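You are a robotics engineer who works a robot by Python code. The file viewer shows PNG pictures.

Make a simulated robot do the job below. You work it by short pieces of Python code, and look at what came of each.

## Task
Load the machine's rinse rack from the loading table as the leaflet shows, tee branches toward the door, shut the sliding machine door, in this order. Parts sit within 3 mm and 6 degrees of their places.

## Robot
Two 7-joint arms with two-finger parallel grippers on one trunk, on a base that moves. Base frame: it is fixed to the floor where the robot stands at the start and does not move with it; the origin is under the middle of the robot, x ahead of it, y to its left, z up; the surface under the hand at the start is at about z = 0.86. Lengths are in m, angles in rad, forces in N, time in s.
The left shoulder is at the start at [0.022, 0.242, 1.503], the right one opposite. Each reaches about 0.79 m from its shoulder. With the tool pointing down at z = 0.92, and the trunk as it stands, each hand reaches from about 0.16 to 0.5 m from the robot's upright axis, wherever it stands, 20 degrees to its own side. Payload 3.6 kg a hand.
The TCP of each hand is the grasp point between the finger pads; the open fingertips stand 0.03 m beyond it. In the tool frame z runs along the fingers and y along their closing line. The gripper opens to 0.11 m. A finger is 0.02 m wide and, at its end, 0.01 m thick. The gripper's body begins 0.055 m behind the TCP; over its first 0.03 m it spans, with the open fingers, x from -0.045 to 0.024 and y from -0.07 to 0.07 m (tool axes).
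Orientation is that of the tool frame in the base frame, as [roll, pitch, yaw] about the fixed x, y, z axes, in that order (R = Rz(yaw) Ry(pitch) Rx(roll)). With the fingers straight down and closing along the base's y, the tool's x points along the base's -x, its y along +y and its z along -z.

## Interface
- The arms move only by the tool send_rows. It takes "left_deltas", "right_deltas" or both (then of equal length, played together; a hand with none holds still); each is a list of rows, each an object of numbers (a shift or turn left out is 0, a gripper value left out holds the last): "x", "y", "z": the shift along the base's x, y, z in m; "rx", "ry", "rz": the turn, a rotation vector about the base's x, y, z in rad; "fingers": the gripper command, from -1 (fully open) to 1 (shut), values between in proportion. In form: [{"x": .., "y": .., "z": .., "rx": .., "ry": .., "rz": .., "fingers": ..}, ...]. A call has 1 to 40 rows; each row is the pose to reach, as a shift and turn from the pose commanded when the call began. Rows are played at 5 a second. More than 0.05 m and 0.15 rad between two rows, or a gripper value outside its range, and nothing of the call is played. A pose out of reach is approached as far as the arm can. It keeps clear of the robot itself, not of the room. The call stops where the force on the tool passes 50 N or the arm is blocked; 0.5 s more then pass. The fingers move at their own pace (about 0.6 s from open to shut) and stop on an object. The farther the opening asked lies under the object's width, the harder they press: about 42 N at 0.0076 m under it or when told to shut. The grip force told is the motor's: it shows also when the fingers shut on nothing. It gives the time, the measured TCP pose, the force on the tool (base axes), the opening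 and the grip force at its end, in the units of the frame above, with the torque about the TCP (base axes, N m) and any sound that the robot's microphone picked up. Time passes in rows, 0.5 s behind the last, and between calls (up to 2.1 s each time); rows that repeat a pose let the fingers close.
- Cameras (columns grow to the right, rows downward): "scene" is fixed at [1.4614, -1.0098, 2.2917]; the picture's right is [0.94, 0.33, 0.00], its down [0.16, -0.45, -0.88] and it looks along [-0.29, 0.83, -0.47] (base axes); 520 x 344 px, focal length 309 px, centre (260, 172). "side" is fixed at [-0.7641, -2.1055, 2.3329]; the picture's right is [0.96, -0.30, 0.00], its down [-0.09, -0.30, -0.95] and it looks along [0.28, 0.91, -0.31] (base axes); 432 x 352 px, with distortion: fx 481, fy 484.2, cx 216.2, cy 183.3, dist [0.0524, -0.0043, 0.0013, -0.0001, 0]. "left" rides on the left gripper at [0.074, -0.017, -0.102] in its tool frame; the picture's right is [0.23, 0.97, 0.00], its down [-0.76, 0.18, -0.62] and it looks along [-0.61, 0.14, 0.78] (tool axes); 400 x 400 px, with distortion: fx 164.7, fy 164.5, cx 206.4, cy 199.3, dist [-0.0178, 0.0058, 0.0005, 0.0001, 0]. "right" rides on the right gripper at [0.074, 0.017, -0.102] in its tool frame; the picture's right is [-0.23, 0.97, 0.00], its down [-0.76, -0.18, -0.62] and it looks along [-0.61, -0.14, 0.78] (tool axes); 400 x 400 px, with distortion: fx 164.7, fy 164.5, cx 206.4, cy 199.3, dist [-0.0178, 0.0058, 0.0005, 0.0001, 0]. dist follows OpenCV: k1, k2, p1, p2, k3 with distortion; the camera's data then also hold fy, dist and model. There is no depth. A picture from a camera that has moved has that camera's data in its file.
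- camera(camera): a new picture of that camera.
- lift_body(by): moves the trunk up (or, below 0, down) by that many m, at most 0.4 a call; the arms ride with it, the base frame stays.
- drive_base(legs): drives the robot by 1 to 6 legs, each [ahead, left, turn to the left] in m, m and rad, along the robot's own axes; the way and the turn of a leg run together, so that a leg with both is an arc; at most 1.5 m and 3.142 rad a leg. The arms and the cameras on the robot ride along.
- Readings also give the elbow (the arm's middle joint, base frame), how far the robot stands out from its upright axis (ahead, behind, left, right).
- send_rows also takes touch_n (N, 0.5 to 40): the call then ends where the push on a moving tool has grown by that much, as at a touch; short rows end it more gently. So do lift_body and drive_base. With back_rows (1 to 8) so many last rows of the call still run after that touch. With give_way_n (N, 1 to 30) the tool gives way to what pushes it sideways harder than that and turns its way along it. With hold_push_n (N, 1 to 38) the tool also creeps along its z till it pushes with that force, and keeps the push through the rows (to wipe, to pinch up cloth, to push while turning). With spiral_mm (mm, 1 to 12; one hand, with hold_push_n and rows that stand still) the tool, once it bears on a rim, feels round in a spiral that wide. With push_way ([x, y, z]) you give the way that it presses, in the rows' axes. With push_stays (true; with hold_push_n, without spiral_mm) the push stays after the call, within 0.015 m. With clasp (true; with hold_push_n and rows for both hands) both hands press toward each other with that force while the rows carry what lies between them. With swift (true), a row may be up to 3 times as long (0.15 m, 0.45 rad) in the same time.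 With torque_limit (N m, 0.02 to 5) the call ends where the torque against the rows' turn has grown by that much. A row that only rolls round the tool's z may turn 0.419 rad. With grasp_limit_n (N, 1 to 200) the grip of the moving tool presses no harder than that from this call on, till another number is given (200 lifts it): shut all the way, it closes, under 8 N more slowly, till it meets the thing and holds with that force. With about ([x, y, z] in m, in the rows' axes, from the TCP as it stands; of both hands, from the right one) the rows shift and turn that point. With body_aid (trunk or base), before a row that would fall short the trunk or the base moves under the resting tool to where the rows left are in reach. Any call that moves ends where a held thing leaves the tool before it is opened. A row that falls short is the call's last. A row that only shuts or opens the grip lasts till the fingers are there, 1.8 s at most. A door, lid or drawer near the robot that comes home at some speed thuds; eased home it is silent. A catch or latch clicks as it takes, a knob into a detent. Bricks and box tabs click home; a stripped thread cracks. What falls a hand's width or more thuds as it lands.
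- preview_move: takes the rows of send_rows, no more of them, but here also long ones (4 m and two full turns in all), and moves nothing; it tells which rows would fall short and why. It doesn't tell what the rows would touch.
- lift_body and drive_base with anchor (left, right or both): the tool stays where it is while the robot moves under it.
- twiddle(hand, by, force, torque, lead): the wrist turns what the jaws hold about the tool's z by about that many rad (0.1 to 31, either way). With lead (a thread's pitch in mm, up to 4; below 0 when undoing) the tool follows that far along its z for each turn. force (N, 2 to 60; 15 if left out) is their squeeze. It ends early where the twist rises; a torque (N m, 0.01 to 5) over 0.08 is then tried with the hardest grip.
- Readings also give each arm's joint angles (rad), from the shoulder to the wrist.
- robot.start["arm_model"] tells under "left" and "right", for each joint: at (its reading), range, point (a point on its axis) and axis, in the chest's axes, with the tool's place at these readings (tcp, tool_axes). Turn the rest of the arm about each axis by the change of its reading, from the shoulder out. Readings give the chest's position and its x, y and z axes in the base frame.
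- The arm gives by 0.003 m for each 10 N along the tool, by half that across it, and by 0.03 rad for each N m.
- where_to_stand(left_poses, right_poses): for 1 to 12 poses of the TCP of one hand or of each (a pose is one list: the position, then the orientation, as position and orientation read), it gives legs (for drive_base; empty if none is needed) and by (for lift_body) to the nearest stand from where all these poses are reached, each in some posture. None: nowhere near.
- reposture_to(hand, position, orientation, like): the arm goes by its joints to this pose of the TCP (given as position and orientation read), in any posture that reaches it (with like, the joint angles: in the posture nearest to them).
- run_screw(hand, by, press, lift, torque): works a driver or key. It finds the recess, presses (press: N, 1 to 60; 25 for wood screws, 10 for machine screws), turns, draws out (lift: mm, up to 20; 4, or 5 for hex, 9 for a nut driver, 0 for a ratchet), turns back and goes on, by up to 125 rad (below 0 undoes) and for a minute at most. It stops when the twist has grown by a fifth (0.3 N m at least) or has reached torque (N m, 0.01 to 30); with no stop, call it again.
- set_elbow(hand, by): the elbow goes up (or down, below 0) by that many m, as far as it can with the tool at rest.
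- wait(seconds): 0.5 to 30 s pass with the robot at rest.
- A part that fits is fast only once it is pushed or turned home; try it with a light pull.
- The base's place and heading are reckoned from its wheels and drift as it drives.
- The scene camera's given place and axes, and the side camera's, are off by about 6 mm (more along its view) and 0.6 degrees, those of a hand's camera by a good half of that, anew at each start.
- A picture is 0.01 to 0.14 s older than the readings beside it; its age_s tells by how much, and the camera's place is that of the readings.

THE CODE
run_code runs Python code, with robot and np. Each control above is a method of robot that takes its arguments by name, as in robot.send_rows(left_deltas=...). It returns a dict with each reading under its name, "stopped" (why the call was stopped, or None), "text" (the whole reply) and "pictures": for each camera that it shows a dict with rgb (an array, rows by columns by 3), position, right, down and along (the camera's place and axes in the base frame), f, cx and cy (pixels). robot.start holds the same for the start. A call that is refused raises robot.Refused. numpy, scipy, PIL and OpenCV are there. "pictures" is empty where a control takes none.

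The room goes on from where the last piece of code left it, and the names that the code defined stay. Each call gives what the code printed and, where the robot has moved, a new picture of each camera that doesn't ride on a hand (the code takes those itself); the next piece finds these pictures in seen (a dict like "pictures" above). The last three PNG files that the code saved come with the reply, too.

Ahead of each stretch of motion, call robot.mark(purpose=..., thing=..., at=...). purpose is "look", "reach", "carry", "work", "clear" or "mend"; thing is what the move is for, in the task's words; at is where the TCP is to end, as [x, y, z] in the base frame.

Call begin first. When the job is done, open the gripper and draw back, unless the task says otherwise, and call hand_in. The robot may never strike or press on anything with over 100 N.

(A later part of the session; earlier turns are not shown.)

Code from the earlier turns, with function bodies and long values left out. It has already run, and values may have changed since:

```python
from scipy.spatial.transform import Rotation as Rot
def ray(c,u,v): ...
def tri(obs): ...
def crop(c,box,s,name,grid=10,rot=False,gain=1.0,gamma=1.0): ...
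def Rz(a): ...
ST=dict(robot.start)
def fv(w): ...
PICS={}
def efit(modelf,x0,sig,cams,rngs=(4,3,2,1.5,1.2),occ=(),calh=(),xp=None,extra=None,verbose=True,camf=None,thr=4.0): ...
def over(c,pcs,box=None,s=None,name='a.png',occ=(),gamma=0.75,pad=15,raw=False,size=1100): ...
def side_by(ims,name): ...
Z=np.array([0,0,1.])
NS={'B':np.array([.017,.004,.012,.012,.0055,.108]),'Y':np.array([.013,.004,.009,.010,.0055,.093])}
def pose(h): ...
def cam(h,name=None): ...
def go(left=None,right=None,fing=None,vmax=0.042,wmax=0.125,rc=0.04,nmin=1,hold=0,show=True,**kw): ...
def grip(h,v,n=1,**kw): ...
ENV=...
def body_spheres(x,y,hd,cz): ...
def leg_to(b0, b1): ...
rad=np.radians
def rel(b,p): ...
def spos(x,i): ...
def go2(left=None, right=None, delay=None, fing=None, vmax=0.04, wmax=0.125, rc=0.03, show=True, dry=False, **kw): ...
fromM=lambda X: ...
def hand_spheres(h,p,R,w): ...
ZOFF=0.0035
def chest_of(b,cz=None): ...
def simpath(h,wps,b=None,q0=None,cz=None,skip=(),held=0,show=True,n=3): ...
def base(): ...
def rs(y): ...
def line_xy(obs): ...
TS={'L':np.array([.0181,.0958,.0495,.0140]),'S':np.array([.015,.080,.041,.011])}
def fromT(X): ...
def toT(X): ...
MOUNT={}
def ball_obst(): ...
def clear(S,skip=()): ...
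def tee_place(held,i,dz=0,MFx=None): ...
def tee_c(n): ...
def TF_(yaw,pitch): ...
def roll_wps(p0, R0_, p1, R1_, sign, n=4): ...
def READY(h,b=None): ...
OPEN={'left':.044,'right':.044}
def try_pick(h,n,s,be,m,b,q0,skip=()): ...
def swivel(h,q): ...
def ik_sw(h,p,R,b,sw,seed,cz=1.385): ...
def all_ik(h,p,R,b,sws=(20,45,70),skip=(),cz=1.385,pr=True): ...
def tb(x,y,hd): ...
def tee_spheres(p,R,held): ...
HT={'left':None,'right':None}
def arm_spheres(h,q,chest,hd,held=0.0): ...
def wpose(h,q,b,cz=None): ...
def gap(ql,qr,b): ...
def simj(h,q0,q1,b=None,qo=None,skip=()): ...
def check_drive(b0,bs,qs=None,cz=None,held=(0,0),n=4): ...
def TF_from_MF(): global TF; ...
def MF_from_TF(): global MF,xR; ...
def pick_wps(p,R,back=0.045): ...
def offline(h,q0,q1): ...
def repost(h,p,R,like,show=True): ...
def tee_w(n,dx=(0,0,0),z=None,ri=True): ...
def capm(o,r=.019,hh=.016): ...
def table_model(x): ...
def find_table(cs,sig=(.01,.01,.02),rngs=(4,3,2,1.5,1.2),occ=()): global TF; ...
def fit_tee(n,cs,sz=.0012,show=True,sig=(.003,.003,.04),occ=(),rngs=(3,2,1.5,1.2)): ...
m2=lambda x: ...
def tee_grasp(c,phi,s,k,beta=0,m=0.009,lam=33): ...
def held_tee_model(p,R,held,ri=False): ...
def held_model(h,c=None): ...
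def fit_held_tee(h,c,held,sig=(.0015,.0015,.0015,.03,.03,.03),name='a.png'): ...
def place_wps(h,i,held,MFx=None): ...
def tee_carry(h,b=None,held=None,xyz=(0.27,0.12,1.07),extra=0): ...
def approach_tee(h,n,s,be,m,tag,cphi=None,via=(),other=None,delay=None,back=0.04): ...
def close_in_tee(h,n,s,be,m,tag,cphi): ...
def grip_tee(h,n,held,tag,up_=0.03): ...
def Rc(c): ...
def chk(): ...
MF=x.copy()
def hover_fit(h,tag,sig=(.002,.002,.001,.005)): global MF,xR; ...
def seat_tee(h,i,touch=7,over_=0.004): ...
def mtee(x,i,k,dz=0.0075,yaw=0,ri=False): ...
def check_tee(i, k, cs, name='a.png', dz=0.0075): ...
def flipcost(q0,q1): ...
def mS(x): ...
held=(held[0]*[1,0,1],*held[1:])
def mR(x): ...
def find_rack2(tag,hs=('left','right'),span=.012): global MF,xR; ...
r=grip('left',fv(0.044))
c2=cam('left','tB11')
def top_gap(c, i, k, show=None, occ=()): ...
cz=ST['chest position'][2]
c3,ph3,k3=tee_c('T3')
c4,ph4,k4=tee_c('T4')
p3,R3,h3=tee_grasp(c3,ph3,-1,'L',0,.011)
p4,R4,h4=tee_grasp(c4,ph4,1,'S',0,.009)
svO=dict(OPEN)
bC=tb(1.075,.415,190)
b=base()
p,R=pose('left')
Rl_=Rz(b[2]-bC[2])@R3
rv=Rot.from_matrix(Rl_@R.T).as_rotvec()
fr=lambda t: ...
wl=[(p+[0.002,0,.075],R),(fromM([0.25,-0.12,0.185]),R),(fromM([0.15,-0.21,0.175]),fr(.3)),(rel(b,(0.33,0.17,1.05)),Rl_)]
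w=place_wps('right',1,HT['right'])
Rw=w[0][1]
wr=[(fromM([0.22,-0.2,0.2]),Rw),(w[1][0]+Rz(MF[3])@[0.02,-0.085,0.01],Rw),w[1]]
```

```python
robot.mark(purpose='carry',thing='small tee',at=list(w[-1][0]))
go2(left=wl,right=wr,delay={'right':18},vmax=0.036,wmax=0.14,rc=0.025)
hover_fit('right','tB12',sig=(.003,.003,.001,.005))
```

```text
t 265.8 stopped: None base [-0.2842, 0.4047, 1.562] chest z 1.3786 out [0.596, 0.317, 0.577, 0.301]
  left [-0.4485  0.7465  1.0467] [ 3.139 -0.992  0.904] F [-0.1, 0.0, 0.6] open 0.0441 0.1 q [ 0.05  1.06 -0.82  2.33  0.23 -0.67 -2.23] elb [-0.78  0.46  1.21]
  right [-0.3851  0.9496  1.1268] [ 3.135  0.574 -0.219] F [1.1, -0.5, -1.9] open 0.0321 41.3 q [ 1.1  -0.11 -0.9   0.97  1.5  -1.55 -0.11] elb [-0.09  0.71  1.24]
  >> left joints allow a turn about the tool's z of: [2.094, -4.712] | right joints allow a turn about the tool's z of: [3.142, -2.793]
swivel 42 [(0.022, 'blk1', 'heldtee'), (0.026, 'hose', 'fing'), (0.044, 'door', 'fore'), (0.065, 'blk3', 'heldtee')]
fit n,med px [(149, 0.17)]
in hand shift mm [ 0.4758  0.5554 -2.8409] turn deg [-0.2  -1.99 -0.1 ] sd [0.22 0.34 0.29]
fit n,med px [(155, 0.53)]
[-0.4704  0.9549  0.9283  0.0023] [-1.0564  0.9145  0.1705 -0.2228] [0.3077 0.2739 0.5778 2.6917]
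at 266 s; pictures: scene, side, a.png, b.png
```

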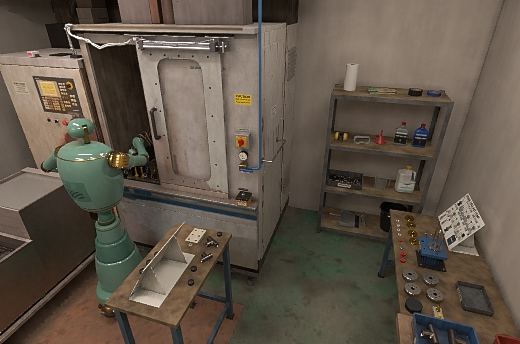

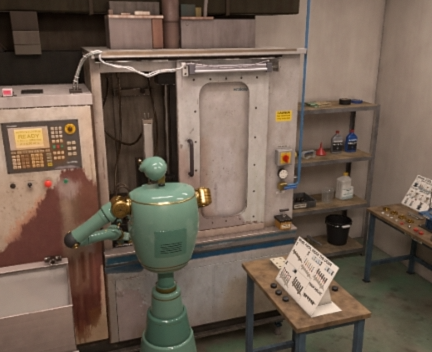

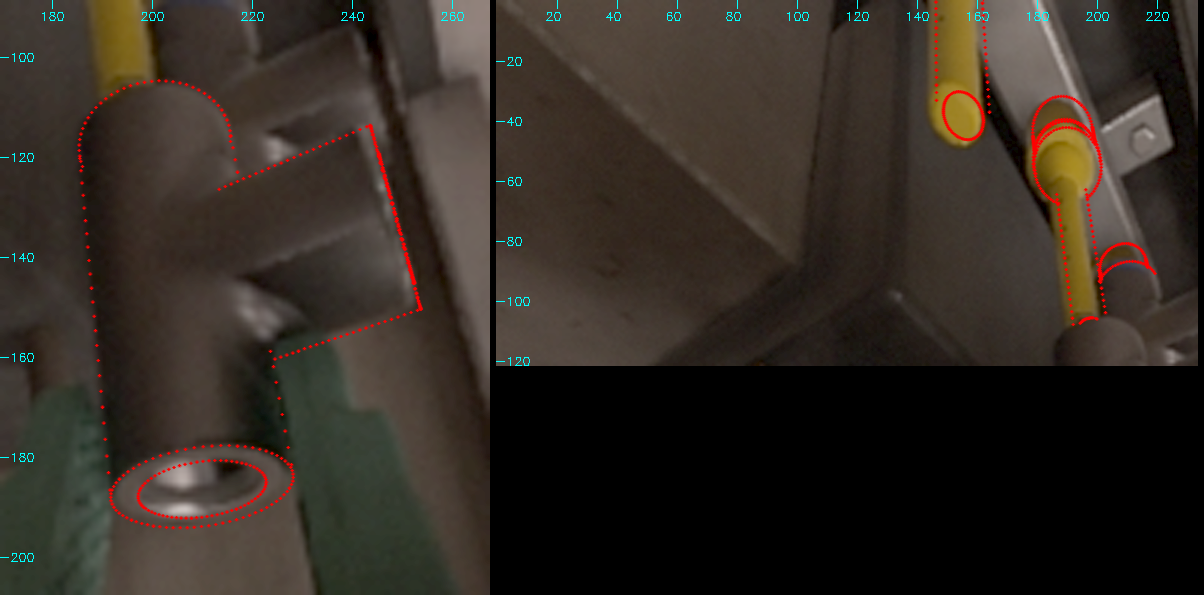

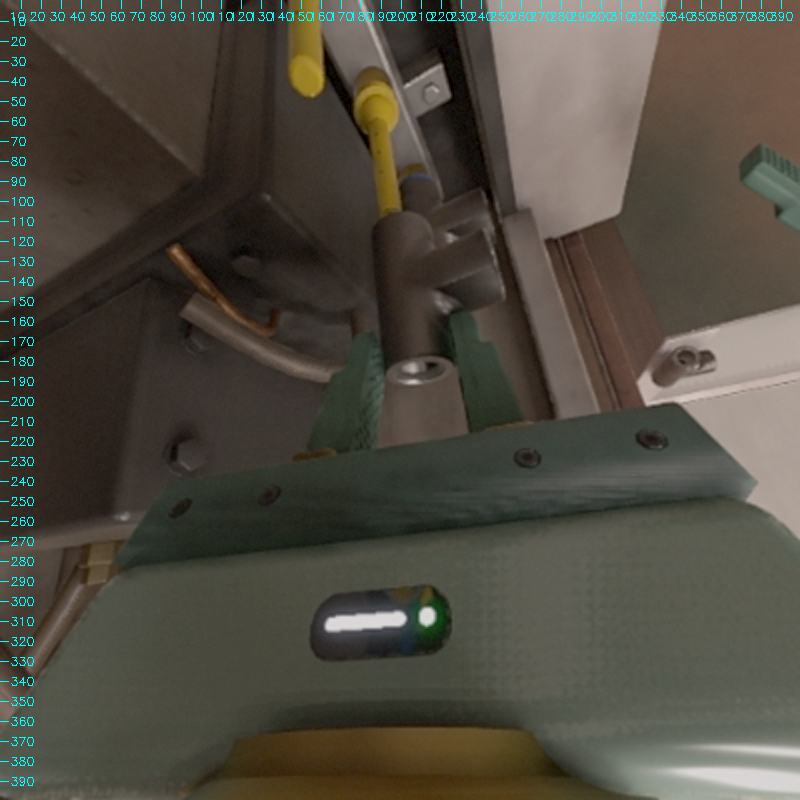

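```python
c=PICS['tB12']; print(HT['right'],held)
def fit_held_multi(h,cs,held,sig=(.0008,.0008,.0008,.02,.012,.02)):
    o,u,bd,k=held; Lr=TS[k][1]; piv=o-u*(Lr/2-.01)
    def hh(x):
        Q=Rot.from_rotvec(x[3:]).as_matrix(); return (piv+x[:3]+Q@(o-piv),Q@u,Q@bd,k)
    ex=lambda x:np.r_[(piv+x[:3])[1]/0.0005,hh(x)[1][1]/0.008,x[:3]/0.0003]
    x,sd=efit(lambda x,i:held_tee_model(*cs[i]['tcp'],hh(x),True),np.zeros(6),sig,cs,rngs=(3,2,1.5,1.2),extra=ex); n=hh(x)
    print('in hand shift mm',(n[0]-o)*1000,'turn deg',np.degrees(x[3:]).round(2)); return n
HT['right']=fit_held_multi('right',[PICS['tB7g'],PICS['tB7h'],PICS['tB8r'],c],held); print(HT['right'])
occ=held_model('left')+held_model('right')
for dy in(0,0.002,0.004):
    x,sd=efit(mR,MF+[0,dy,0,0],(.003,.003,.001,.005),[c],rngs=(2,1.5,1.2),occ=occ); print(x,(x-MF)*1000)
side_by([over(c,held_model('right',c),name=None,size=700,gamma=.6),over(c,mR(x),name=None,size=800,occ=occ,gamma=.6)],'a.png')
```

```text
(array([0.0142, 0.0003, 0.0477]), array([ 0.5133, -0.0015,  0.8582]), array([ 0.1884,  0.9758, -0.1109]), 'S') (array([ 0.0128, -0.    ,  0.0525]), array([0.5461, 0.0117, 0.8377]), array([ 0.1964,  0.9702, -0.1416]), 'S')
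fit n,med px [(161, 0.24), (165, 0.24), (165, 0.34), (165, 0.44)]
in hand shift mm [-0.1945 -0.3992  0.1075] turn deg [ 0.19 -0.1  -1.08]
(array([ 0.0126, -0.0004,  0.0526]), array([ 0.5446, -0.0014,  0.8387]), array([ 0.215 ,  0.9668, -0.138 ]), 'S')
fit n,med px [(161, 0.6)]
[-0.4706  0.9552  0.9281  0.0017] [-0.2136  0.2641 -0.2424 -0.5901]
fit n,med px [(219, 0.31)]
[-0.4705  0.9585  0.9273 -0.005 ] [-0.1374  3.5615 -1.046  -7.2855]
fit n,med px [(220, 0.31)]
[-0.4705  0.9585  0.9272 -0.0051] [-0.1593  3.5952 -1.0795 -7.4226]
at 266 s; pictures: a.png
```

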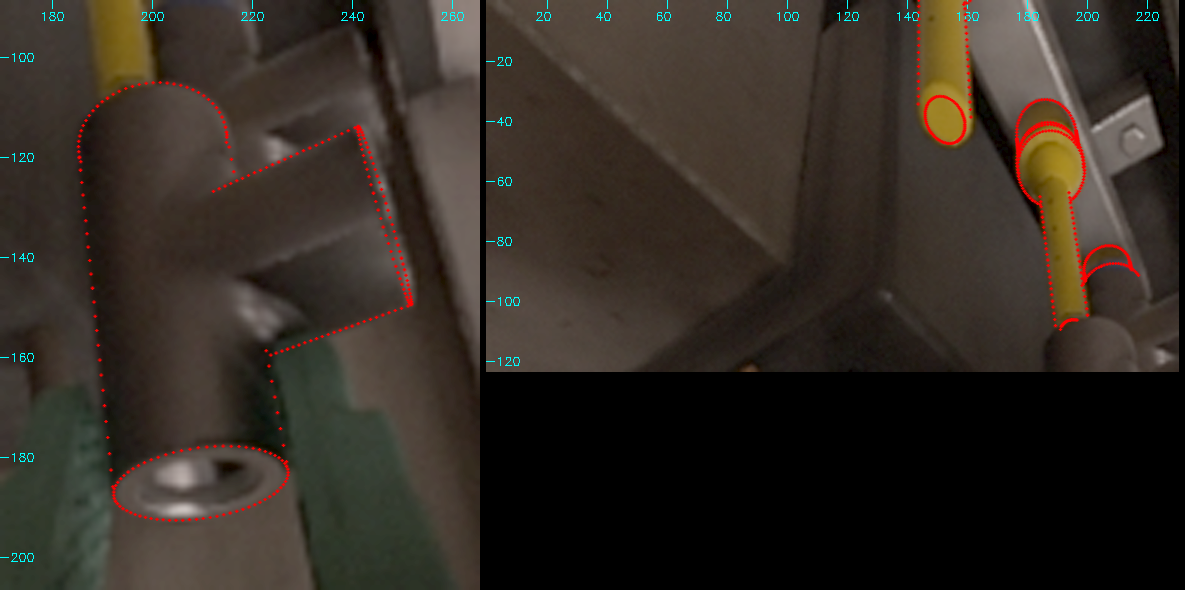

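```python
MF=x.copy(); MF[3]=0.0; MF[:2]=(spos(x,1)-Rz(0.0)@[0.068,0,0])[:2]; xR=MF.copy()
def seat_tee(h,i,touch=7,over_=0.003):
    t,R=tee_place(HT[h],i); p,R0=pose(h); print('offset mm',(p-t)*1000,'turn deg',np.degrees(Rot.from_matrix(R@R0.T).as_rotvec()).round(2))
    robot.mark(purpose='carry',thing=('large' if HT[h][3]=='L' else 'small')+' tee',at=list(t))
    up_=p[2]-t[2]
    r=go(**{h:[(t+[0,0,up_-0.005],R),(t-[0,0,over_],R)]},vmax=0.008,rc=0.003,touch_n=touch)
    p,R=pose(h); o,u,bd,k=HT[h]; bot=p+R@(o+u*TS[k][1]/2)
    print('tee bottom vs socket top mm',(Rz(-MF[3])@(bot-spos(MF,i)))*1000,'axis',R@u,'moment',r[h+'_moment']); return r
r=seat_tee('right',1)
c=cam('right','tB13'); crop(c,(100,40,300,240),4,'b.png',gamma=.6); top_gap(c,1,'S',show='a.png');
```

```text
offset mm [ -0.4506  -2.9406 102.2728] turn deg [ 0.22  0.04 -2.51]
t 270.5 stopped: None base [-0.2843, 0.4047, 1.562] chest z 1.3787 out [0.597, 0.317, 0.577, 0.303]
  left [-0.4487  0.7463  1.0467] [ 3.139 -0.992  0.904] F [1.1, -0.2, -0.4] open 0.0441 0.1 q [ 0.05  1.06 -0.82  2.33  0.23 -0.67 -2.23] elb [-0.78  0.46  1.21]
  right [-0.3842  0.9527  1.0239] [-3.138  0.577 -0.259] F [-1.7, 1.4, 0.0] open 0.0321 42.1 q [ 0.99 -0.17 -0.92  0.73  1.35 -1.26 -0.37] elb [-0.11  0.69  1.21]
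  >> right joints allow a turn about the tool's z of: [3.491, -2.618]
tee bottom vs socket top mm [0.214  0.2703 5.7113] axis [-0.001   0.0038 -1.    ] moment [0.09, 0.11, -0.04]
fit n,med px [(97, 0.16)]
tip [ 0.6 -0.3 -1.3] rim offset [-1.1  0.6] protrusion 12.3 sd [1.1 0.4 0.4 1.1 0.4 0.5]
at 271 s; pictures: scene, side, b.png, a.png
```

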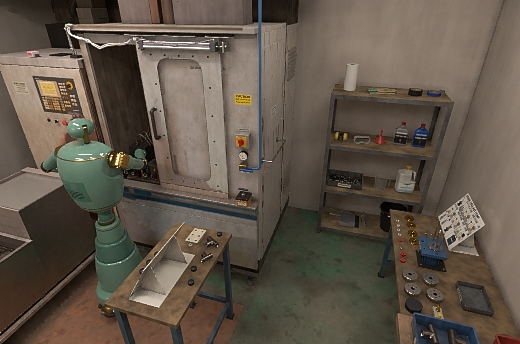

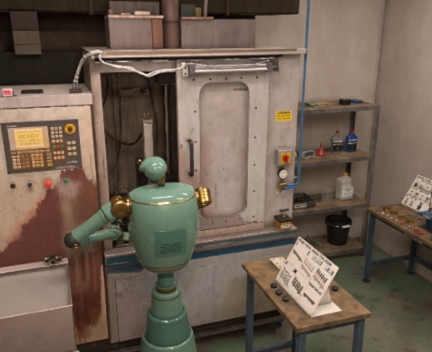

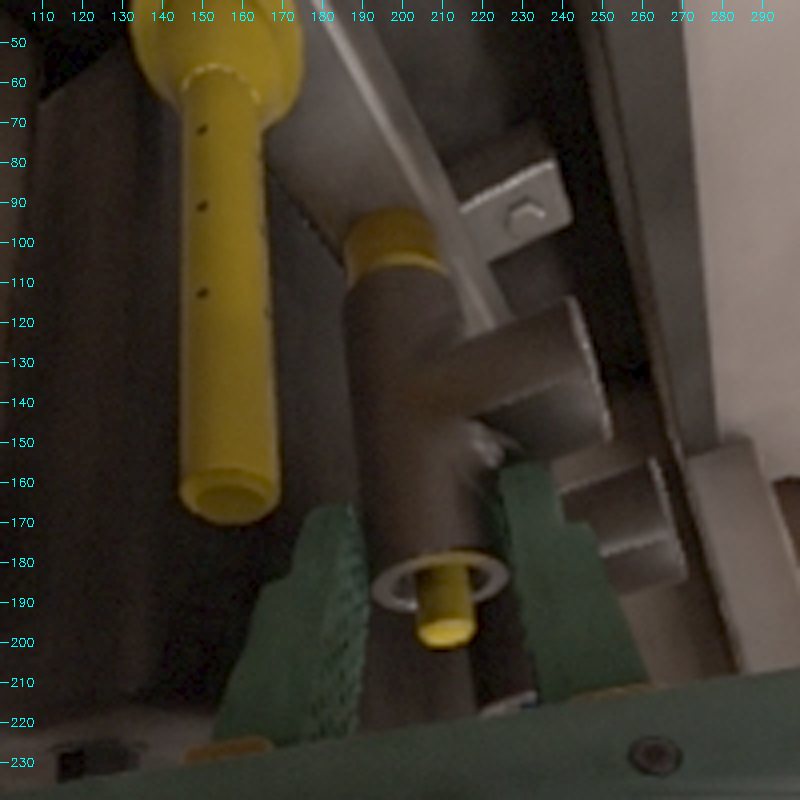

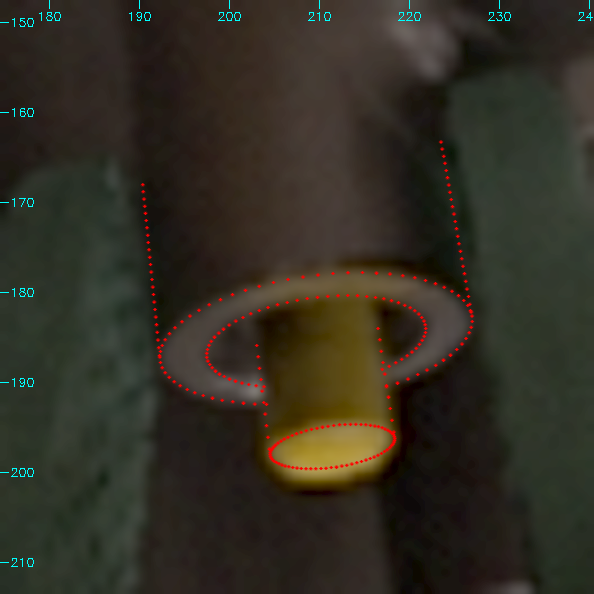

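```python
b=base(); robot.mark(purpose='clear',thing='small tee',at=list(rel(b,(0.36,-0.2,1.05))))
r=grip('right',fv(0.039)); OPEN['right']=r['right_opening']; MOUNT[1]='S'; HT['right']=None
c=cam('right','tB14'); check_tee(1,'S',[c])
TF_from_MF(); bC=tb(1.075,.415,190); c4,ph4,k4=tee_c('T4'); p4,R4,h4=tee_grasp(c4,ph4,1,'S',0,.009)
p,R=pose('right'); Rr_=Rz(b[2]-bC[2])@R4; rv=Rot.from_matrix(Rr_@R.T).as_rotvec(); print(np.linalg.norm(rv)); fr=lambda t:Rot.from_rotvec(rv*t).as_matrix()@R
wr=[(p+[0.004,-0.006,.075],R),(fromM([0.12,-0.10,0.19]),R),(fromM([0.22,-0.19,0.185]),fr(.3)),(rel(b,(0.33,-0.17,1.05)),Rr_)]
qR,em,o=simpath('right',wr,n=7); go2(right=wr,dry=True,vmax=0.036,wmax=0.14,rc=0.02)
qs={'left':ST['left_joint angles'],'right':qR}
for st in([tb(-0.1,-0.62,92),tb(1.05,-0.55,135),bC],[tb(-0.12,-0.55,92),tb(1.0,-0.58,130),bC]): check_drive(b,st,qs,n=7); print([np.round(leg_to(a_,b_),2) for a_,b_ in zip([b]+st[:-1],st)])
```

```text
t 271.2 stopped: None base [-0.2842, 0.4046, 1.562] chest z 1.3786 out [0.597, 0.317, 0.577, 0.303]
  left [-0.4485  0.7463  1.0467] [ 3.139 -0.992  0.904] F [0.0, 0.7, 0.3] open 0.0441 0.0 q [ 0.05  1.06 -0.82  2.33  0.23 -0.67 -2.23] elb [-0.78  0.46  1.21]
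  right [-0.3833  0.9531  1.0222] [-3.138  0.577 -0.259] F [-0.9, -0.6, -1.0] open 0.0392 0.0 q [ 0.99 -0.17 -0.92  0.72  1.35 -1.25 -0.38] elb [-0.12  0.69  1.22]
  >> right joints allow a turn about the tool's z of: [3.491, -2.618]
fit n,med px [(174, 0.38)]
tee 1 shift mm [ 2.  -0.3  1.6] tilt,turn deg [0.8 1.5 1.4] sd [0.3 0.1 0.3] [0.2 0.3 0.4]
2.8263376658242603
right q [ 0.66  1.23 -1.44  2.28  0.11 -0.4  -2.11] err 0.0001 lim 0.12 elb [0.25 0.51 1.27] [(0.009, 'fing', 'blk1', 0.02), (0.011, 'fing', 'tee2', 0.02), (0.022, 'body', 'hose', 0.02), (0.027, 'fing', 'noz2', 0.05), (0.041, 'fing', 'blk3', 0.02), (0.043, 'fore', 'door', 0.1), (0.067, 'fing', 'noz3', 0.12)]
27 rows; arm gap (np.float64(0.088), 6) every row is in reach
drive [(0.027, 'R', 'fore', 'door', 3.0), (0.041, 'R', 'fore', 'sw', 3.0), (0.081, 'L', 'fing', 'sill', 0.0), (0.086, 'R', 'fing', 'sill', 0.0), (0.089, 'B', 'base', 'sill', 0.0), (0.093, 'L', 'body', 'cab', 0.0), (0.102, 'L', 'fing', 'jambL', 0.0)]
[array([-1.05, -0.15,  0.02]), array([-0.4 , -1.11,  0.75]), array([ 0.28, -0.96,  0.96])]
drive [(0.027, 'R', 'fore', 'door', 3.0), (0.041, 'R', 'fore', 'sw', 3.0), (0.081, 'L', 'fing', 'sill', 0.0), (0.086, 'R', 'fing', 'sill', 0.0), (0.089, 'B', 'base', 'sill', 0.0), (0.093, 'L', 'body', 'cab', 0.0), (0.102, 'L', 'fing', 'jambL', 0.0)]
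[array([-0.98, -0.13,  0.02]), array([-0.44, -1.05,  0.66]), array([ 0.28, -1.01,  1.05])]
at 271 s; pictures: scene, side, a.png
```

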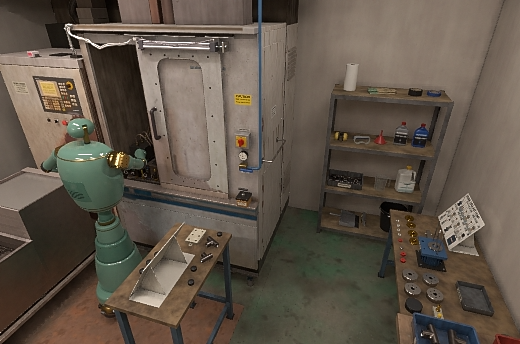

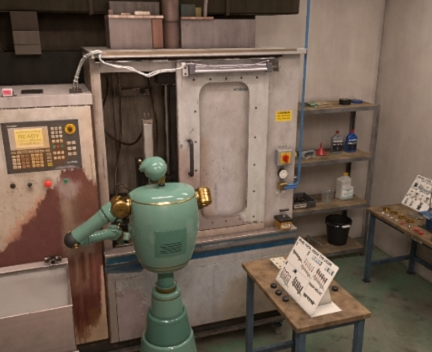

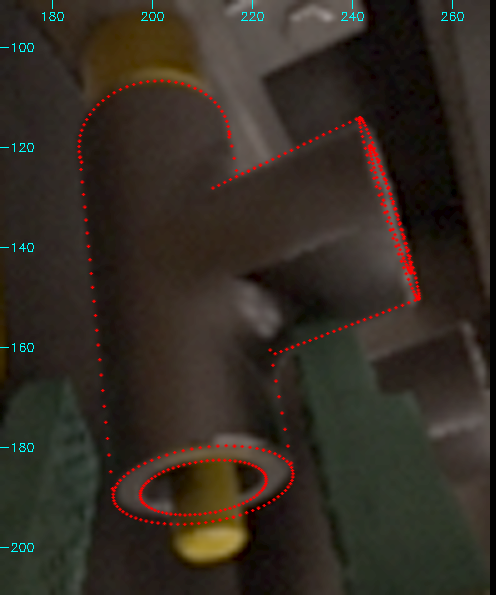

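```python
svO=dict(OPEN)
for stand in((1.08,.37,190),(1.07,.37,183)):
  bC=tb(*stand); Rr0=Rz(b[2]-bC[2])@R4
  for xyz,dyaw,dp in(((0.37,-0.10,1.03),0,0),((0.37,-0.12,1.03),-15,0),((0.37,-0.14,1.0),-25,0)):
    Rr_=Rz(rad(dyaw))@Rr0; rv=Rot.from_matrix(Rr_@R.T).as_rotvec(); fr=lambda t:Rot.from_rotvec(rv*t).as_matrix()@R
    wr=[(p+[0.004,-0.006,.075],R),(fromM([0.12,-0.10,0.19]),R),(fromM([0.21,-0.18,0.18]),fr(.3)),(rel(b,xyz),Rr_)]
    print(stand,xyz,dyaw); qR,em,o=simpath('right',wr,n=8,skip=('blk1','tee2','hose','noz2','blk3')); print('   sw',swivel('right',qR))
    check_drive(b,[tb(-0.1,-0.62,92),tb(1.05,-0.55,135),bC],{'left':ST['left_joint angles'],'right':qR},n=4)
    simpath('right',[(p4-R4[:,2]*0.09+[0,0,.04],R4),(p4-R4[:,2]*0.04+[0,0,.007],R4),(p4,R4)],b=bC,q0=qR,skip=('T4','T3','table','leg3'),n=3)
```

```text
(1.08, 0.37, 190) (0.37, -0.1, 1.03) 0
right q [ 0.81  0.94 -1.57  2.12  0.16 -0.56 -2.02] err 0.0001 lim 0.26 elb [0.2  0.58 1.23] [(0.036, 'fing', 'noz3', 0.02), (0.043, 'fore', 'door', 0.1), (0.047, 'body', 'plate', 0.02), (0.066, 'fing', 'sill', 1.0), (0.077, 'body', 'blk2', 0.02), (0.097, 'fing', 'tee5', 1.0), (0.112, 'fing', 'tee4', 0.26), (0.133, 'fing', 'jambL', 0.12)]
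   sw 86.69554113768538
drive [(0.015, 'R', 'upper', 'door', 3.0), (0.019, 'R', 'upper', 'sw', 3.0), (0.066, 'R', 'fing', 'sill', 0.0), (0.081, 'L', 'fing', 'sill', 0.0)]
right q [ 0.61  0.48 -1.47  1.44 -0.17 -0.3  -2.  ] err 0.0 lim 0.44 elb [0.84 0.65 1.13] [(0.021, 'upper', 'sw', 0.12), (0.025, 'upper', 'door', 0.12), (0.093, 'body', 'C4', 1.0)]
(1.08, 0.37, 190) (0.37, -0.12, 1.03) -15
right q [ 0.84  0.94 -1.67  2.2  -0.01 -0.9  -1.54] err 0.0001 lim 0.24 elb [0.2  0.58 1.23] [(0.036, 'fing', 'noz3', 0.03), (0.043, 'fore', 'door', 0.1), (0.047, 'body', 'plate', 0.03), (0.066, 'fing', 'sill', 1.0), (0.077, 'body', 'blk2', 0.03), (0.106, 'fing', 'tee5', 1.0), (0.11, 'fing', 'tee4', 0.26), (0.134, 'fing', 'jambL', 0.13)]
   sw 87.68461023715152
drive [(0.015, 'R', 'upper', 'door', 3.0), (0.016, 'R', 'upper', 'sw', 3.0), (0.066, 'R', 'fing', 'sill', 0.0), (0.081, 'L', 'fing', 'sill', 0.0)]
right q [ 0.72  0.48 -1.65  1.44 -0.4  -0.35 -1.61] err 0.0 lim 0.37 elb [0.82 0.65 1.15] [(0.004, 'upper', 'sw', 0.33), (0.019, 'upper', 'door', 0.11), (0.093, 'body', 'C4', 1.0)]
(1.08, 0.37, 190) (0.37, -0.14, 1.0) -25
right q [ 0.85  0.89 -1.79  2.14 -0.11 -1.1  -1.24] err 0.0001 lim 0.27 elb [0.19 0.59 1.22] [(0.036, 'fing', 'noz3', 0.03), (0.036, 'fing', 'sill', 1.0), (0.043, 'fore', 'door', 0.11), (0.047, 'body', 'plate', 0.03), (0.077, 'body', 'blk2', 0.03), (0.11, 'fing', 'tee4', 0.26), (0.11, 'fing', 'tee5', 0.89), (0.134, 'fing', 'jambL', 0.13)]
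   sw 90.65968706526787
drive [(0.011, 'R', 'upper', 'sw', 3.0), (0.022, 'R', 'upper', 'door', 3.0), (0.036, 'R', 'fing', 'sill', 0.0), (0.081, 'L', 'fing', 'sill', 0.0)]
right q [ 0.83  0.46 -1.81  1.44 -0.53 -0.41 -1.33] err 0.0 lim 0.4 elb [0.8  0.64 1.17] [(-0.01, 'upper', 'sw', 0.45), (0.023, 'upper', 'door', 0.09), (0.093, 'body', 'C4', 1.0)]
(1.07, 0.37, 183) (0.37, -0.1, 1.03) 0
right q [ 0.85  0.96 -1.58  2.08  0.35 -0.4  -2.31] err 0.0001 lim 0.27 elb [0.2  0.58 1.24] [(0.036, 'fing', 'noz3', 0.02), (0.043, 'fore', 'door', 0.09), (0.047, 'body', 'plate', 0.02), (0.066, 'fing', 'sill', 1.0), (0.077, 'body', 'blk2', 0.02), (0.097, 'fing', 'tee5', 1.0), (0.112, 'fing', 'tee4', 0.26), (0.133, 'fing', 'jambL', 0.12)]
   sw 88.96717031184374
drive [(0.029, 'R', 'upper', 'door', 3.0), (0.051, 'R', 'fore', 'sw', 3.0), (0.066, 'R', 'fing', 'sill', 0.0), (0.081, 'L', 'fing', 'sill', 0.0)]
right q [ 0.63  0.37 -1.49  1.37  0.08 -0.25 -2.32] err 0.0 lim 0.47 elb [0.86 0.64 1.13] [(0.033, 'upper', 'door', 0.11), (0.054, 'fore', 'sw', 0.11), (0.093, 'body', 'C4', 1.0)]
(1.07, 0.37, 183) (0.37, -0.12, 1.03) -15
right q [ 0.8   0.98 -1.59  2.17  0.03 -0.7  -1.77] err 0.0001 lim 0.24 elb [0.21 0.57 1.23] [(0.036, 'fing', 'noz3', 0.03), (0.043, 'fore', 'door', 0.1), (0.047, 'body', 'plate', 0.03), (0.066, 'fing', 'sill', 1.0), (0.077, 'body', 'blk2', 0.03), (0.104, 'fing', 'tee5', 0.98), (0.11, 'fing', 'tee4', 0.25), (0.134, 'fing', 'jambL', 0.12)]
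   sw 87.88962443022842
drive [(0.038, 'R', 'upper', 'door', 3.0), (0.066, 'R', 'fing', 'sill', 0.0), (0.066, 'R', 'fore', 'sw', 3.0), (0.081, 'L', 'fing', 'sill', 0.0)]
right q [ 0.71  0.37 -1.62  1.37 -0.2  -0.26 -1.93] err 0.0 lim 0.4 elb [0.85 0.64 1.14] [(0.033, 'upper', 'door', 0.22), (0.033, 'upper', 'sw', 0.44), (0.093, 'body', 'C4', 1.0)]
(1.07, 0.37, 183) (0.37, -0.14, 1.0) -25
right q [ 0.79  0.95 -1.7   2.12 -0.16 -0.88 -1.43] err 0.0001 lim 0.26 elb [0.2  0.57 1.22] [(0.036, 'fing', 'noz3', 0.03), (0.036, 'fing', 'sill', 1.0), (0.043, 'fore', 'door', 0.1), (0.047, 'body', 'plate', 0.03), (0.077, 'body', 'blk2', 0.03), (0.108, 'fing', 'tee5', 0.9), (0.11, 'fing', 'tee4', 0.26), (0.134, 'fing', 'jambL', 0.13)]
   sw 90.69407563605125
drive [(0.036, 'R', 'fing', 'sill', 0.0), (0.039, 'R', 'upper', 'door', 3.0), (0.07, 'R', 'fore', 'sw', 3.0), (0.081, 'L', 'fing', 'sill', 0.0)]
right q [ 0.78  0.36 -1.74  1.37 -0.38 -0.29 -1.64] err 0.0 lim 0.42 elb [0.83 0.64 1.15] [(0.015, 'upper', 'sw', 0.55), (0.029, 'upper', 'door', 0.27), (0.093, 'body', 'C4', 1.0)]
at 271 s; pictures: none, as the robot has not moved
```

```python
c3,ph3,k3=tee_c('T3'); p3,R3,h3=tee_grasp(c3,ph3,-1,'L',0,.011)
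OPEN['left']=.05; OPEN['right']=.043
print('right body vs T3 at T4 pick',clear(hand_spheres('right',p4,R4,.043),('T4','table','leg3'))[:3])
def ev(h,p_,R_,bb,seeds,skip,sws=(30,45,60,75)):
    o=[]
    for sw in sws:
        for seed in seeds:
            q_,e,es=ik_sw(h,p_,R_,bb,sw,seed,cz)
            if e<0.005 and es<3:
                cl_=[c_ for c_ in clear(arm_spheres(h,q_,chest_of(bb,cz),bb[2]),skip) if c_[2] in('upper','fore','wrist')][0]
                o.append(f"sw{sw}:j5 {q_[4]:.1f} j6 {q_[5]:.2f} j7 {q_[6]:.1f} j4 {q_[3]:.1f} j2 {q_[1]:.1f} c{cl_[0]:.2f}"); break
    return o
for stand in((1.05,.30,190),(1.05,.25,175),(1.05,.2,165),(1.05,.3,170),(1.05,.35,175),(1.05,.4,175),(1.05,.45,175),(1.12,.3,180),(1.05,.12,160)):
    bb=tb(*stand); print(stand,clear(body_spheres(*bb,cz))[:1])
    print('   L',ev('left',p3,R3,bb,[[0.51,0.07,-1.36,1.16,-0.29,-0.58,-1.82]],('T3',)))
    print('   R',ev('right',p4,R4,bb,[[0.64,0.4,-1.47,1.3,-0.14,-0.23,-2.06],[0.64,0.4,-1.47,1.3,-1.5,0.3,-0.5],[0.64,0.4,-1.47,1.3,2.5,0.3,1.5]],('T4','T3')))
OPEN.update(svO)
```

```text
right body vs T3 at T4 pick [(-0.01, 'T3', 'body'), (0.111, 'gusB0', 'fing'), (0.121, 'holder', 'fing')]
(1.05, 0.3, 190) [(0.136, 'leg3', 'base')]
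   L ['sw30:j5 -0.4 j6 -0.74 j7 -1.8 j4 1.2 j2 -0.1 c0.35', 'sw45:j5 -0.3 j6 -0.83 j7 -1.6 j4 1.2 j2 -0.1 c0.34', 'sw60:j5 -0.2 j6 -0.91 j7 -1.3 j4 1.2 j2 -0.1 c0.34', 'sw75:j5 -0.1 j6 -0.98 j7 -1.1 j4 1.2 j2 -0.1 c0.32']
   R ['sw30:j5 -2.4 j6 0.56 j7 -0.9 j4 1.6 j2 0.4 c0.21', 'sw45:j5 -2.5 j6 0.38 j7 -0.5 j4 1.6 j2 0.5 c0.16', 'sw60:j5 0.4 j6 -0.25 j7 -2.9 j4 1.6 j2 0.6 c0.12', 'sw75:j5 -0.3 j6 -0.25 j7 -2.0 j4 1.6 j2 0.7 c0.08']
(1.05, 0.25, 175) [(0.161, 'leg3', 'base')]
   L ['sw30:j5 -0.4 j6 -0.94 j7 -1.5 j4 1.2 j2 -0.1 c0.31', 'sw45:j5 -0.3 j6 -1.04 j7 -1.4 j4 1.2 j2 -0.0 c0.30', 'sw60:j5 -0.1 j6 -1.13 j7 -1.2 j4 1.2 j2 -0.0 c0.28', 'sw75:j5 0.0 j6 -1.19 j7 -1.0 j4 1.2 j2 -0.1 c0.27']
   R ['sw30:j5 -2.2 j6 0.74 j7 -1.3 j4 1.5 j2 0.3 c0.26', 'sw45:j5 -2.0 j6 0.54 j7 -1.1 j4 1.5 j2 0.4 c0.23', 'sw60:j5 -1.9 j6 0.34 j7 -0.9 j4 1.5 j2 0.5 c0.19', 'sw75:j5 -1.9 j6 0.14 j7 -0.6 j4 1.5 j2 0.6 c0.15']
(1.05, 0.2, 165) [(0.189, 'leg3', 'base')]
   L ['sw30:j5 -0.4 j6 -1.06 j7 -1.4 j4 1.1 j2 -0.1 c0.30', 'sw45:j5 -0.2 j6 -1.15 j7 -1.2 j4 1.1 j2 -0.1 c0.28', 'sw60:j5 -0.1 j6 -1.23 j7 -1.1 j4 1.1 j2 -0.1 c0.26', 'sw75:j5 0.1 j6 -1.29 j7 -0.9 j4 1.1 j2 -0.1 c0.25']
   R ['sw30:j5 -2.1 j6 0.91 j7 -1.5 j4 1.3 j2 0.2 c0.28', 'sw45:j5 -1.8 j6 0.72 j7 -1.4 j4 1.3 j2 0.4 c0.27', 'sw60:j5 -1.6 j6 0.53 j7 -1.4 j4 1.3 j2 0.4 c0.25', 'sw75:j5 -1.2 j6 0.35 j7 -1.5 j4 1.3 j2 0.5 c0.22']
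(1.05, 0.3, 170) [(0.136, 'leg3', 'base')]
   L ['sw30:j5 -0.4 j6 -0.98 j7 -1.6 j4 1.4 j2 0.2 c0.30', 'sw45:j5 -0.3 j6 -1.11 j7 -1.4 j4 1.4 j2 0.2 c0.29', 'sw60:j5 -0.2 j6 -1.21 j7 -1.1 j4 1.4 j2 0.2 c0.26', 'sw75:j5 -0.0 j6 -1.30 j7 -0.9 j4 1.4 j2 0.2 c0.25']
   R ['sw30:j5 -2.2 j6 0.64 j7 -1.1 j4 1.3 j2 0.2 c0.24', 'sw45:j5 -2.1 j6 0.46 j7 -0.9 j4 1.3 j2 0.3 c0.20', 'sw60:j5 -2.0 j6 0.28 j7 -0.7 j4 1.3 j2 0.3 c0.17', 'sw75:j5 -2.3 j6 0.11 j7 -0.1 j4 1.3 j2 0.4 c0.14']
(1.05, 0.35, 175) [(0.117, 'leg3', 'base')]
   L ['sw30:j5 -0.4 j6 -0.86 j7 -1.7 j4 1.5 j2 0.2 c0.32', 'sw45:j5 -0.3 j6 -0.99 j7 -1.5 j4 1.5 j2 0.3 c0.31', 'sw60:j5 -0.2 j6 -1.10 j7 -1.2 j4 1.5 j2 0.3 c0.29', 'sw75:j5 -0.1 j6 -1.21 j7 -1.0 j4 1.5 j2 0.3 c0.27']
   R ['sw30:j5 -2.4 j6 0.52 j7 -0.8 j4 1.3 j2 0.2 c0.20', 'sw45:j5 -2.4 j6 0.37 j7 -0.5 j4 1.3 j2 0.3 c0.16', 'sw60:j5 0.6 j6 -0.24 j7 -3.0 j4 1.3 j2 0.3 c0.12', 'sw75:j5 -0.1 j6 -0.20 j7 -2.1 j4 1.3 j2 0.3 c0.10']
(1.05, 0.4, 175) [(0.104, 'leg3', 'base')]
   L ['sw30:j5 -0.4 j6 -0.76 j7 -1.9 j4 1.6 j2 0.3 c0.35', 'sw45:j5 -0.4 j6 -0.89 j7 -1.6 j4 1.6 j2 0.4 c0.32', 'sw60:j5 -0.3 j6 -1.02 j7 -1.3 j4 1.6 j2 0.4 c0.31', 'sw75:j5 -0.2 j6 -1.14 j7 -1.1 j4 1.6 j2 0.4 c0.28']
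   R ['sw30:j5 -2.5 j6 0.44 j7 -0.6 j4 1.2 j2 0.1 c0.17', 'sw45:j5 -2.6 j6 0.33 j7 -0.2 j4 1.2 j2 0.2 c0.14', 'sw60:j5 0.3 j6 -0.25 j7 -2.6 j4 1.2 j2 0.2 c0.10', 'sw75:j5 -0.2 j6 -0.25 j7 -1.8 j4 1.2 j2 0.2 c0.09']
(1.05, 0.45, 175) [(0.096, 'leg3', 'base')]
   L ['sw30:j5 -0.3 j6 -0.63 j7 -2.1 j4 1.7 j2 0.4 c0.38', 'sw45:j5 -0.4 j6 -0.75 j7 -1.7 j4 1.7 j2 0.5 c0.35', 'sw60:j5 -0.4 j6 -0.89 j7 -1.4 j4 1.7 j2 0.6 c0.34', 'sw75:j5 -0.3 j6 -1.03 j7 -1.2 j4 1.7 j2 0.6 c0.30']
   R ['sw30:j5 -2.6 j6 0.38 j7 -0.4 j4 1.1 j2 -0.0 c0.15', 'sw45:j5 0.5 j6 -0.29 j7 -2.9 j4 1.1 j2 0.0 c0.12', 'sw60:j5 0.1 j6 -0.25 j7 -2.4 j4 1.1 j2 0.0 c0.10', 'sw75:j5 -0.3 j6 -0.28 j7 -1.7 j4 1.1 j2 -0.0 c0.08']
(1.12, 0.3, 180) [(0.2, 'leg3', 'base')]
   L ['sw30:j5 -0.4 j6 -0.66 j7 -1.8 j4 1.1 j2 -0.1 c0.37', 'sw45:j5 -0.3 j6 -0.74 j7 -1.6 j4 1.1 j2 -0.0 c0.36', 'sw60:j5 -0.2 j6 -0.81 j7 -1.4 j4 1.1 j2 -0.0 c0.36', 'sw75:j5 -0.1 j6 -0.87 j7 -1.2 j4 1.1 j2 -0.0 c0.35']
   R ['sw30:j5 -2.1 j6 0.65 j7 -1.2 j4 1.2 j2 0.2 c0.25', 'sw45:j5 -2.0 j6 0.48 j7 -1.1 j4 1.2 j2 0.3 c0.22', 'sw60:j5 -1.8 j6 0.30 j7 -0.9 j4 1.2 j2 0.4 c0.19', 'sw75:j5 -1.6 j6 0.12 j7 -0.8 j4 1.2 j2 0.4 c0.16']
(1.05, 0.12, 160) [(0.149, 'leg4', 'base')]
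   L ['sw30:j5 -0.5 j6 -0.98 j7 -1.3 j4 0.6 j2 -0.4 c0.31', 'sw45:j5 -0.3 j6 -1.04 j7 -1.1 j4 0.6 j2 -0.3 c0.30', 'sw60:j5 -0.1 j6 -1.09 j7 -1.0 j4 0.6 j2 -0.3 c0.29', 'sw75:j5 0.1 j6 -1.12 j7 -0.9 j4 0.6 j2 -0.4 c0.29']
   R ['sw30:j5 -2.0 j6 1.14 j7 -1.8 j4 1.1 j2 0.2 c0.28', 'sw45:j5 -1.8 j6 0.97 j7 -1.7 j4 1.1 j2 0.3 c0.28', 'sw60:j5 -1.5 j6 0.80 j7 -1.7 j4 1.1 j2 0.4 c0.28', 'sw75:j5 -1.1 j6 0.64 j7 -1.8 j4 1.1 j2 0.5 c0.28']
at 271 s; pictures: none, as the robot has not moved
```

```python
cs_,cd_=cam('scene'),cam('side')
side_by([crop(cs_,(215,85,305,215),7,None,gamma=.8),crop(cd_,(255,100,330,240),6.5,None,gamma=.8)],'a.png')
```

```text
at 271 s; pictures: a.png
```

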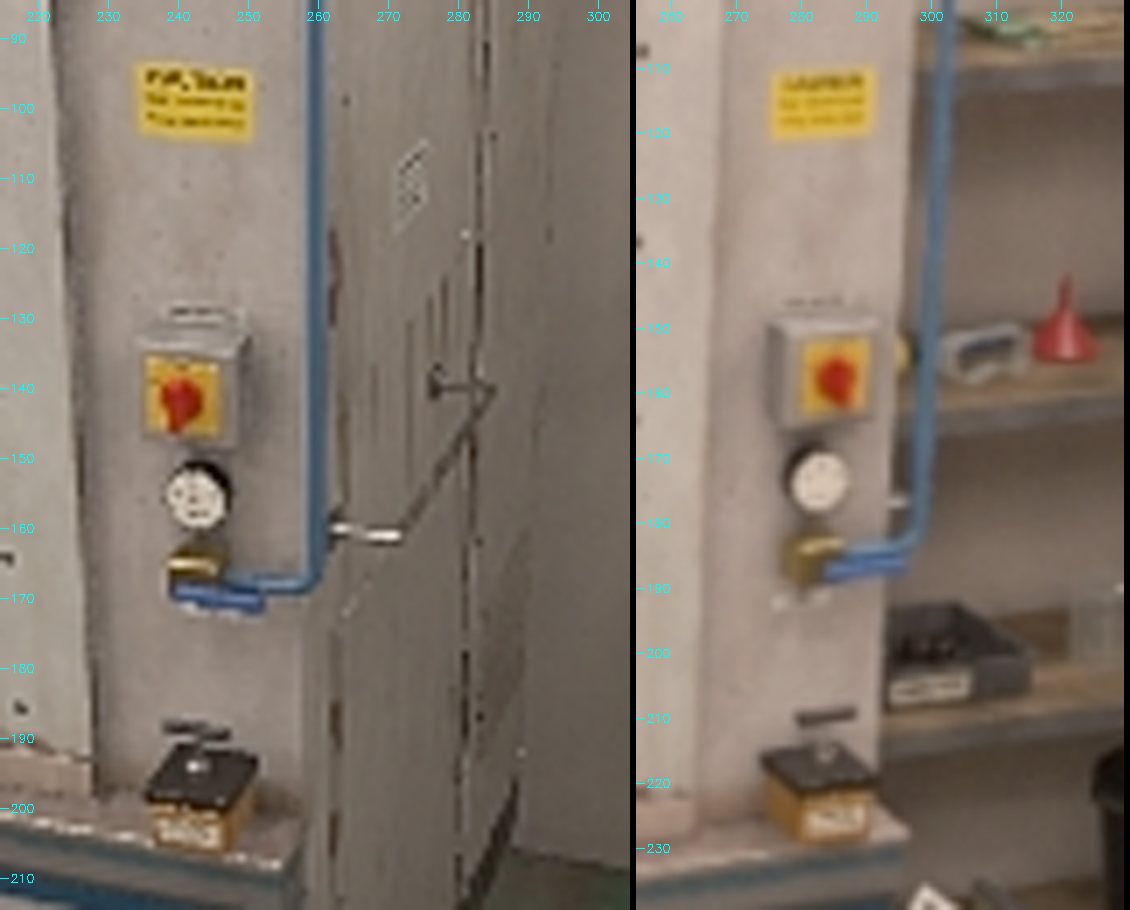

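```python
for nm,a_,b_ in(('pipe bend',(259.5,167.5),(297.5,184)),('lever end',(252,171),(296,185.5)),('switch',(240,142),(285.5,158.5)),('gauge',(242.5,156),(282.5,173.5)),('toggle',(243,193.5),(283.5,215.5)),('sill corner',(256,208),(297,227.5)),('pipe up',(260,100),(301.5,122))):
    print(nm,tri([(cs_,*a_),(cd_,*b_)]))
for y_ in(0.95,1.0,1.05): 
    o_,d_=ray(cs_,271.5,161); t=(y_-o_[1])/d_[1]; print('rail',o_+t*d_)
o_,d_=ray(cs_,262,160); t=(0.78-o_[0])/d_[0]; print('rail foot if x=.78',o_+t*d_)
```

```text
pipe bend (array([0.7822, 0.898 , 1.2416]), [0.0005, 0.0005])
lever end (array([0.7447, 0.84  , 1.2441]), [0.0087, 0.0087])
switch (array([0.6544, 0.8473, 1.4513]), [0.0046, 0.0046])
gauge (array([0.655 , 0.8833, 1.3295]), [0.0074, 0.0074])
toggle (array([0.6629, 0.8528, 1.0233]), [0.0057, 0.0057])
sill corner (array([0.7721, 0.8439, 0.9195]), [0.0059, 0.0059])
pipe up (array([0.7841, 0.9035, 1.7174]), [0.0243, 0.0243])
rail [0.8579 0.95   1.2828]
rail [0.8425 1.     1.2571]
rail [0.8271 1.05   1.2314]
rail foot if x=.78 [0.78   0.9604 1.2736]
at 271 s; pictures: none, as the robot has not moved
```

```python
ENV['rail']=((0.78,0.94,1.23),(0.87,1.6,1.31)); ENV['pipe']=((0.76,0.87,1.21),(0.805,0.92,2.5)); ENV['mach']=((0.2,0.89,0),(0.79,2,2.2))
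OPEN['left']=.05; OPEN['right']=.043
for stand in((1.05,.22,168),(1.06,.19,165),(1.07,.22,172)):
    bb=tb(*stand); print(stand,clear(body_spheres(*bb,cz))[:1])
    print('   L',ev('left',p3,R3,bb,[[0.51,0.07,-1.36,1.16,-0.29,-0.58,-1.82]],('T3',)))
    print('   R',ev('right',p4,R4,bb,[[0.64,0.4,-1.2,1.3,1.2,-0.7,1.7]],('T4','T3')))
OPEN.update(svO)
bC=tb(1.06,.2,166); Rr0=Rz(b[2]-bC[2])@R4; print(np.degrees(np.arctan2(Rr0[1,2],Rr0[0,2])-b[2]))
for xyz in((0.33,-0.12,1.05),(0.35,-0.10,1.03)):
  for sg in(1,):
    w0=[(p+[0.004,-0.006,.075],R),(fromM([0.12,-0.10,0.19]),R)]
    rw=roll_wps(fromM([0.12,-0.10,0.19]),R,rel(b,xyz),Rr0,sg,n=6)
    wr=w0+rw
    print(xyz,sg,[round(Rot.from_matrix(b_[1]@a_[1].T).magnitude(),2) for a_,b_ in zip(wr[1:-1],wr[2:])]); qR,em,o=simpath('right',wr,n=8,skip=('blk1','tee2','hose','noz2','blk3')); print('   sw',swivel('right',qR))
    go2(right=wr,dry=True,vmax=0.036,wmax=0.14,rc=0.02)
    check_drive(b,[tb(-0.1,-0.62,92),tb(1.05,-0.55,130),bC],{'left':ST['left_joint angles'],'right':qR},n=4)
    simpath('right',[(p4-R4[:,2]*0.09+[0,0,.04],R4),(p4-R4[:,2]*0.04+[0,0,.007],R4),(p4,R4)],b=bC,q0=qR,skip=('T4','T3','table','leg3'),n=3)
```

```text
(1.05, 0.22, 168) [(0.177, 'leg3', 'base')]
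   L ['sw30:j5 -0.4 j6 -1.03 j7 -1.5 j4 1.1 j2 -0.1 c0.30', 'sw45:j5 -0.2 j6 -1.13 j7 -1.3 j4 1.1 j2 -0.0 c0.28', 'sw60:j5 -0.1 j6 -1.21 j7 -1.1 j4 1.1 j2 -0.0 c0.26', 'sw75:j5 0.1 j6 -1.27 j7 -0.9 j4 1.1 j2 -0.1 c0.26']
   R ['sw30:j5 1.5 j6 -0.85 j7 2.1 j4 1.4 j2 0.3 c0.28', 'sw45:j5 1.6 j6 -0.65 j7 2.2 j4 1.4 j2 0.4 c0.26', 'sw60:j5 1.7 j6 -0.45 j7 2.1 j4 1.4 j2 0.5 c0.23', 'sw75:j5 2.0 j6 -0.26 j7 2.0 j4 1.4 j2 0.5 c0.20']
(1.06, 0.19, 165) [(0.2, 'leg4', 'base')]
   L ['sw30:j5 -0.4 j6 -1.01 j7 -1.4 j4 1.0 j2 -0.1 c0.31', 'sw45:j5 -0.2 j6 -1.11 j7 -1.2 j4 1.0 j2 -0.1 c0.29', 'sw60:j5 -0.1 j6 -1.18 j7 -1.1 j4 1.0 j2 -0.1 c0.27', 'sw75:j5 0.1 j6 -1.23 j7 -0.9 j4 1.0 j2 -0.1 c0.26']
   R ['sw30:j5 1.6 j6 -0.94 j7 2.1 j4 1.3 j2 0.2 c0.28', 'sw45:j5 1.7 j6 -0.75 j7 2.0 j4 1.3 j2 0.3 c0.28', 'sw60:j5 1.9 j6 -0.57 j7 2.0 j4 1.3 j2 0.4 c0.26', 'sw75:j5 2.2 j6 -0.39 j7 1.8 j4 1.3 j2 0.5 c0.23']
(1.07, 0.22, 172) [(0.194, 'leg3', 'base')]
   L ['sw30:j5 -0.4 j6 -0.91 j7 -1.5 j4 1.0 j2 -0.1 c0.32', 'sw45:j5 -0.3 j6 -1.00 j7 -1.3 j4 1.0 j2 -0.1 c0.31', 'sw60:j5 -0.1 j6 -1.07 j7 -1.2 j4 1.0 j2 -0.1 c0.30', 'sw75:j5 0.0 j6 -1.13 j7 -1.0 j4 1.0 j2 -0.1 c0.29']
   R ['sw30:j5 1.5 j6 -0.84 j7 2.1 j4 1.3 j2 0.3 c0.28', 'sw45:j5 1.6 j6 -0.65 j7 2.2 j4 1.3 j2 0.4 c0.26', 'sw60:j5 1.7 j6 -0.45 j7 2.1 j4 1.3 j2 0.5 c0.23', 'sw75:j5 2.0 j6 -0.26 j7 2.0 j4 1.3 j2 0.5 c0.20']
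74.0
(0.33, -0.12, 1.05) 1 [0.53, 0.53, 0.53, 0.53, 0.53, 0.53]
right q [-0.02  0.63 -0.35  2.12  1.6  -1.21  2.65] err 0.0001 lim 0.27 elb [0.14 0.45 1.12] [(0.027, 'wrist', 'door', 0.61), (0.036, 'fing', 'noz3', 0.02), (0.047, 'body', 'plate', 0.02), (0.077, 'body', 'blk2', 0.02), (0.086, 'fing', 'sill', 1.0), (0.09, 'fing', 'tee4', 0.39), (0.132, 'fing', 'tee5', 0.87), (0.134, 'fing', 'jambL', 0.11)]
   sw 44.59973542684312
30 rows; arm gap (np.float64(0.089), 7) every row is in reach
drive [(0.056, 'R', 'body', 'door', 0.0), (0.081, 'L', 'fing', 'sill', 0.0), (0.086, 'R', 'fing', 'sill', 0.0), (0.089, 'B', 'base', 'sill', 0.0)]
right q [ 0.21  0.16 -0.49  1.28  1.49 -1.04  2.08] err 0.0 lim 0.41 elb [1.02 0.45 1.08] [(0.093, 'body', 'C4', 1.0), (0.111, 'fing', 'gusB0', 1.0), (0.123, 'fing', 'holder', 1.0)]
(0.35, -0.1, 1.03) 1 [0.53, 0.53, 0.53, 0.53, 0.53, 0.53]
right q [ 0.03  0.53 -0.38  2.01  1.56 -1.24  2.61] err 0.0001 lim 0.27 elb [0.11 0.46 1.1 ] [(0.022, 'wrist', 'door', 0.65), (0.036, 'fing', 'noz3', 0.02), (0.047, 'body', 'plate', 0.02), (0.066, 'fing', 'sill', 1.0), (0.077, 'body', 'blk2', 0.02), (0.082, 'fing', 'tee4', 0.43), (0.11, 'fing', 'tee5', 0.91), (0.134, 'fing', 'jambL', 0.11)]
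   sw 38.10947538345352
30 rows; arm gap (np.float64(0.088), 8) every row is in reach
drive [(0.043, 'R', 'body', 'door', 0.0), (0.066, 'R', 'fing', 'sill', 0.0), (0.081, 'L', 'fing', 'sill', 0.0), (0.089, 'B', 'base', 'sill', 0.0)]
right q [ 0.21  0.14 -0.47  1.28  1.48 -1.05  2.08] err 0.0 lim 0.46 elb [1.02 0.45 1.07] [(0.093, 'body', 'C4', 1.0), (0.111, 'fing', 'gusB0', 1.0), (0.123, 'fing', 'holder', 1.0)]
at 271 s; pictures: scene, side
```

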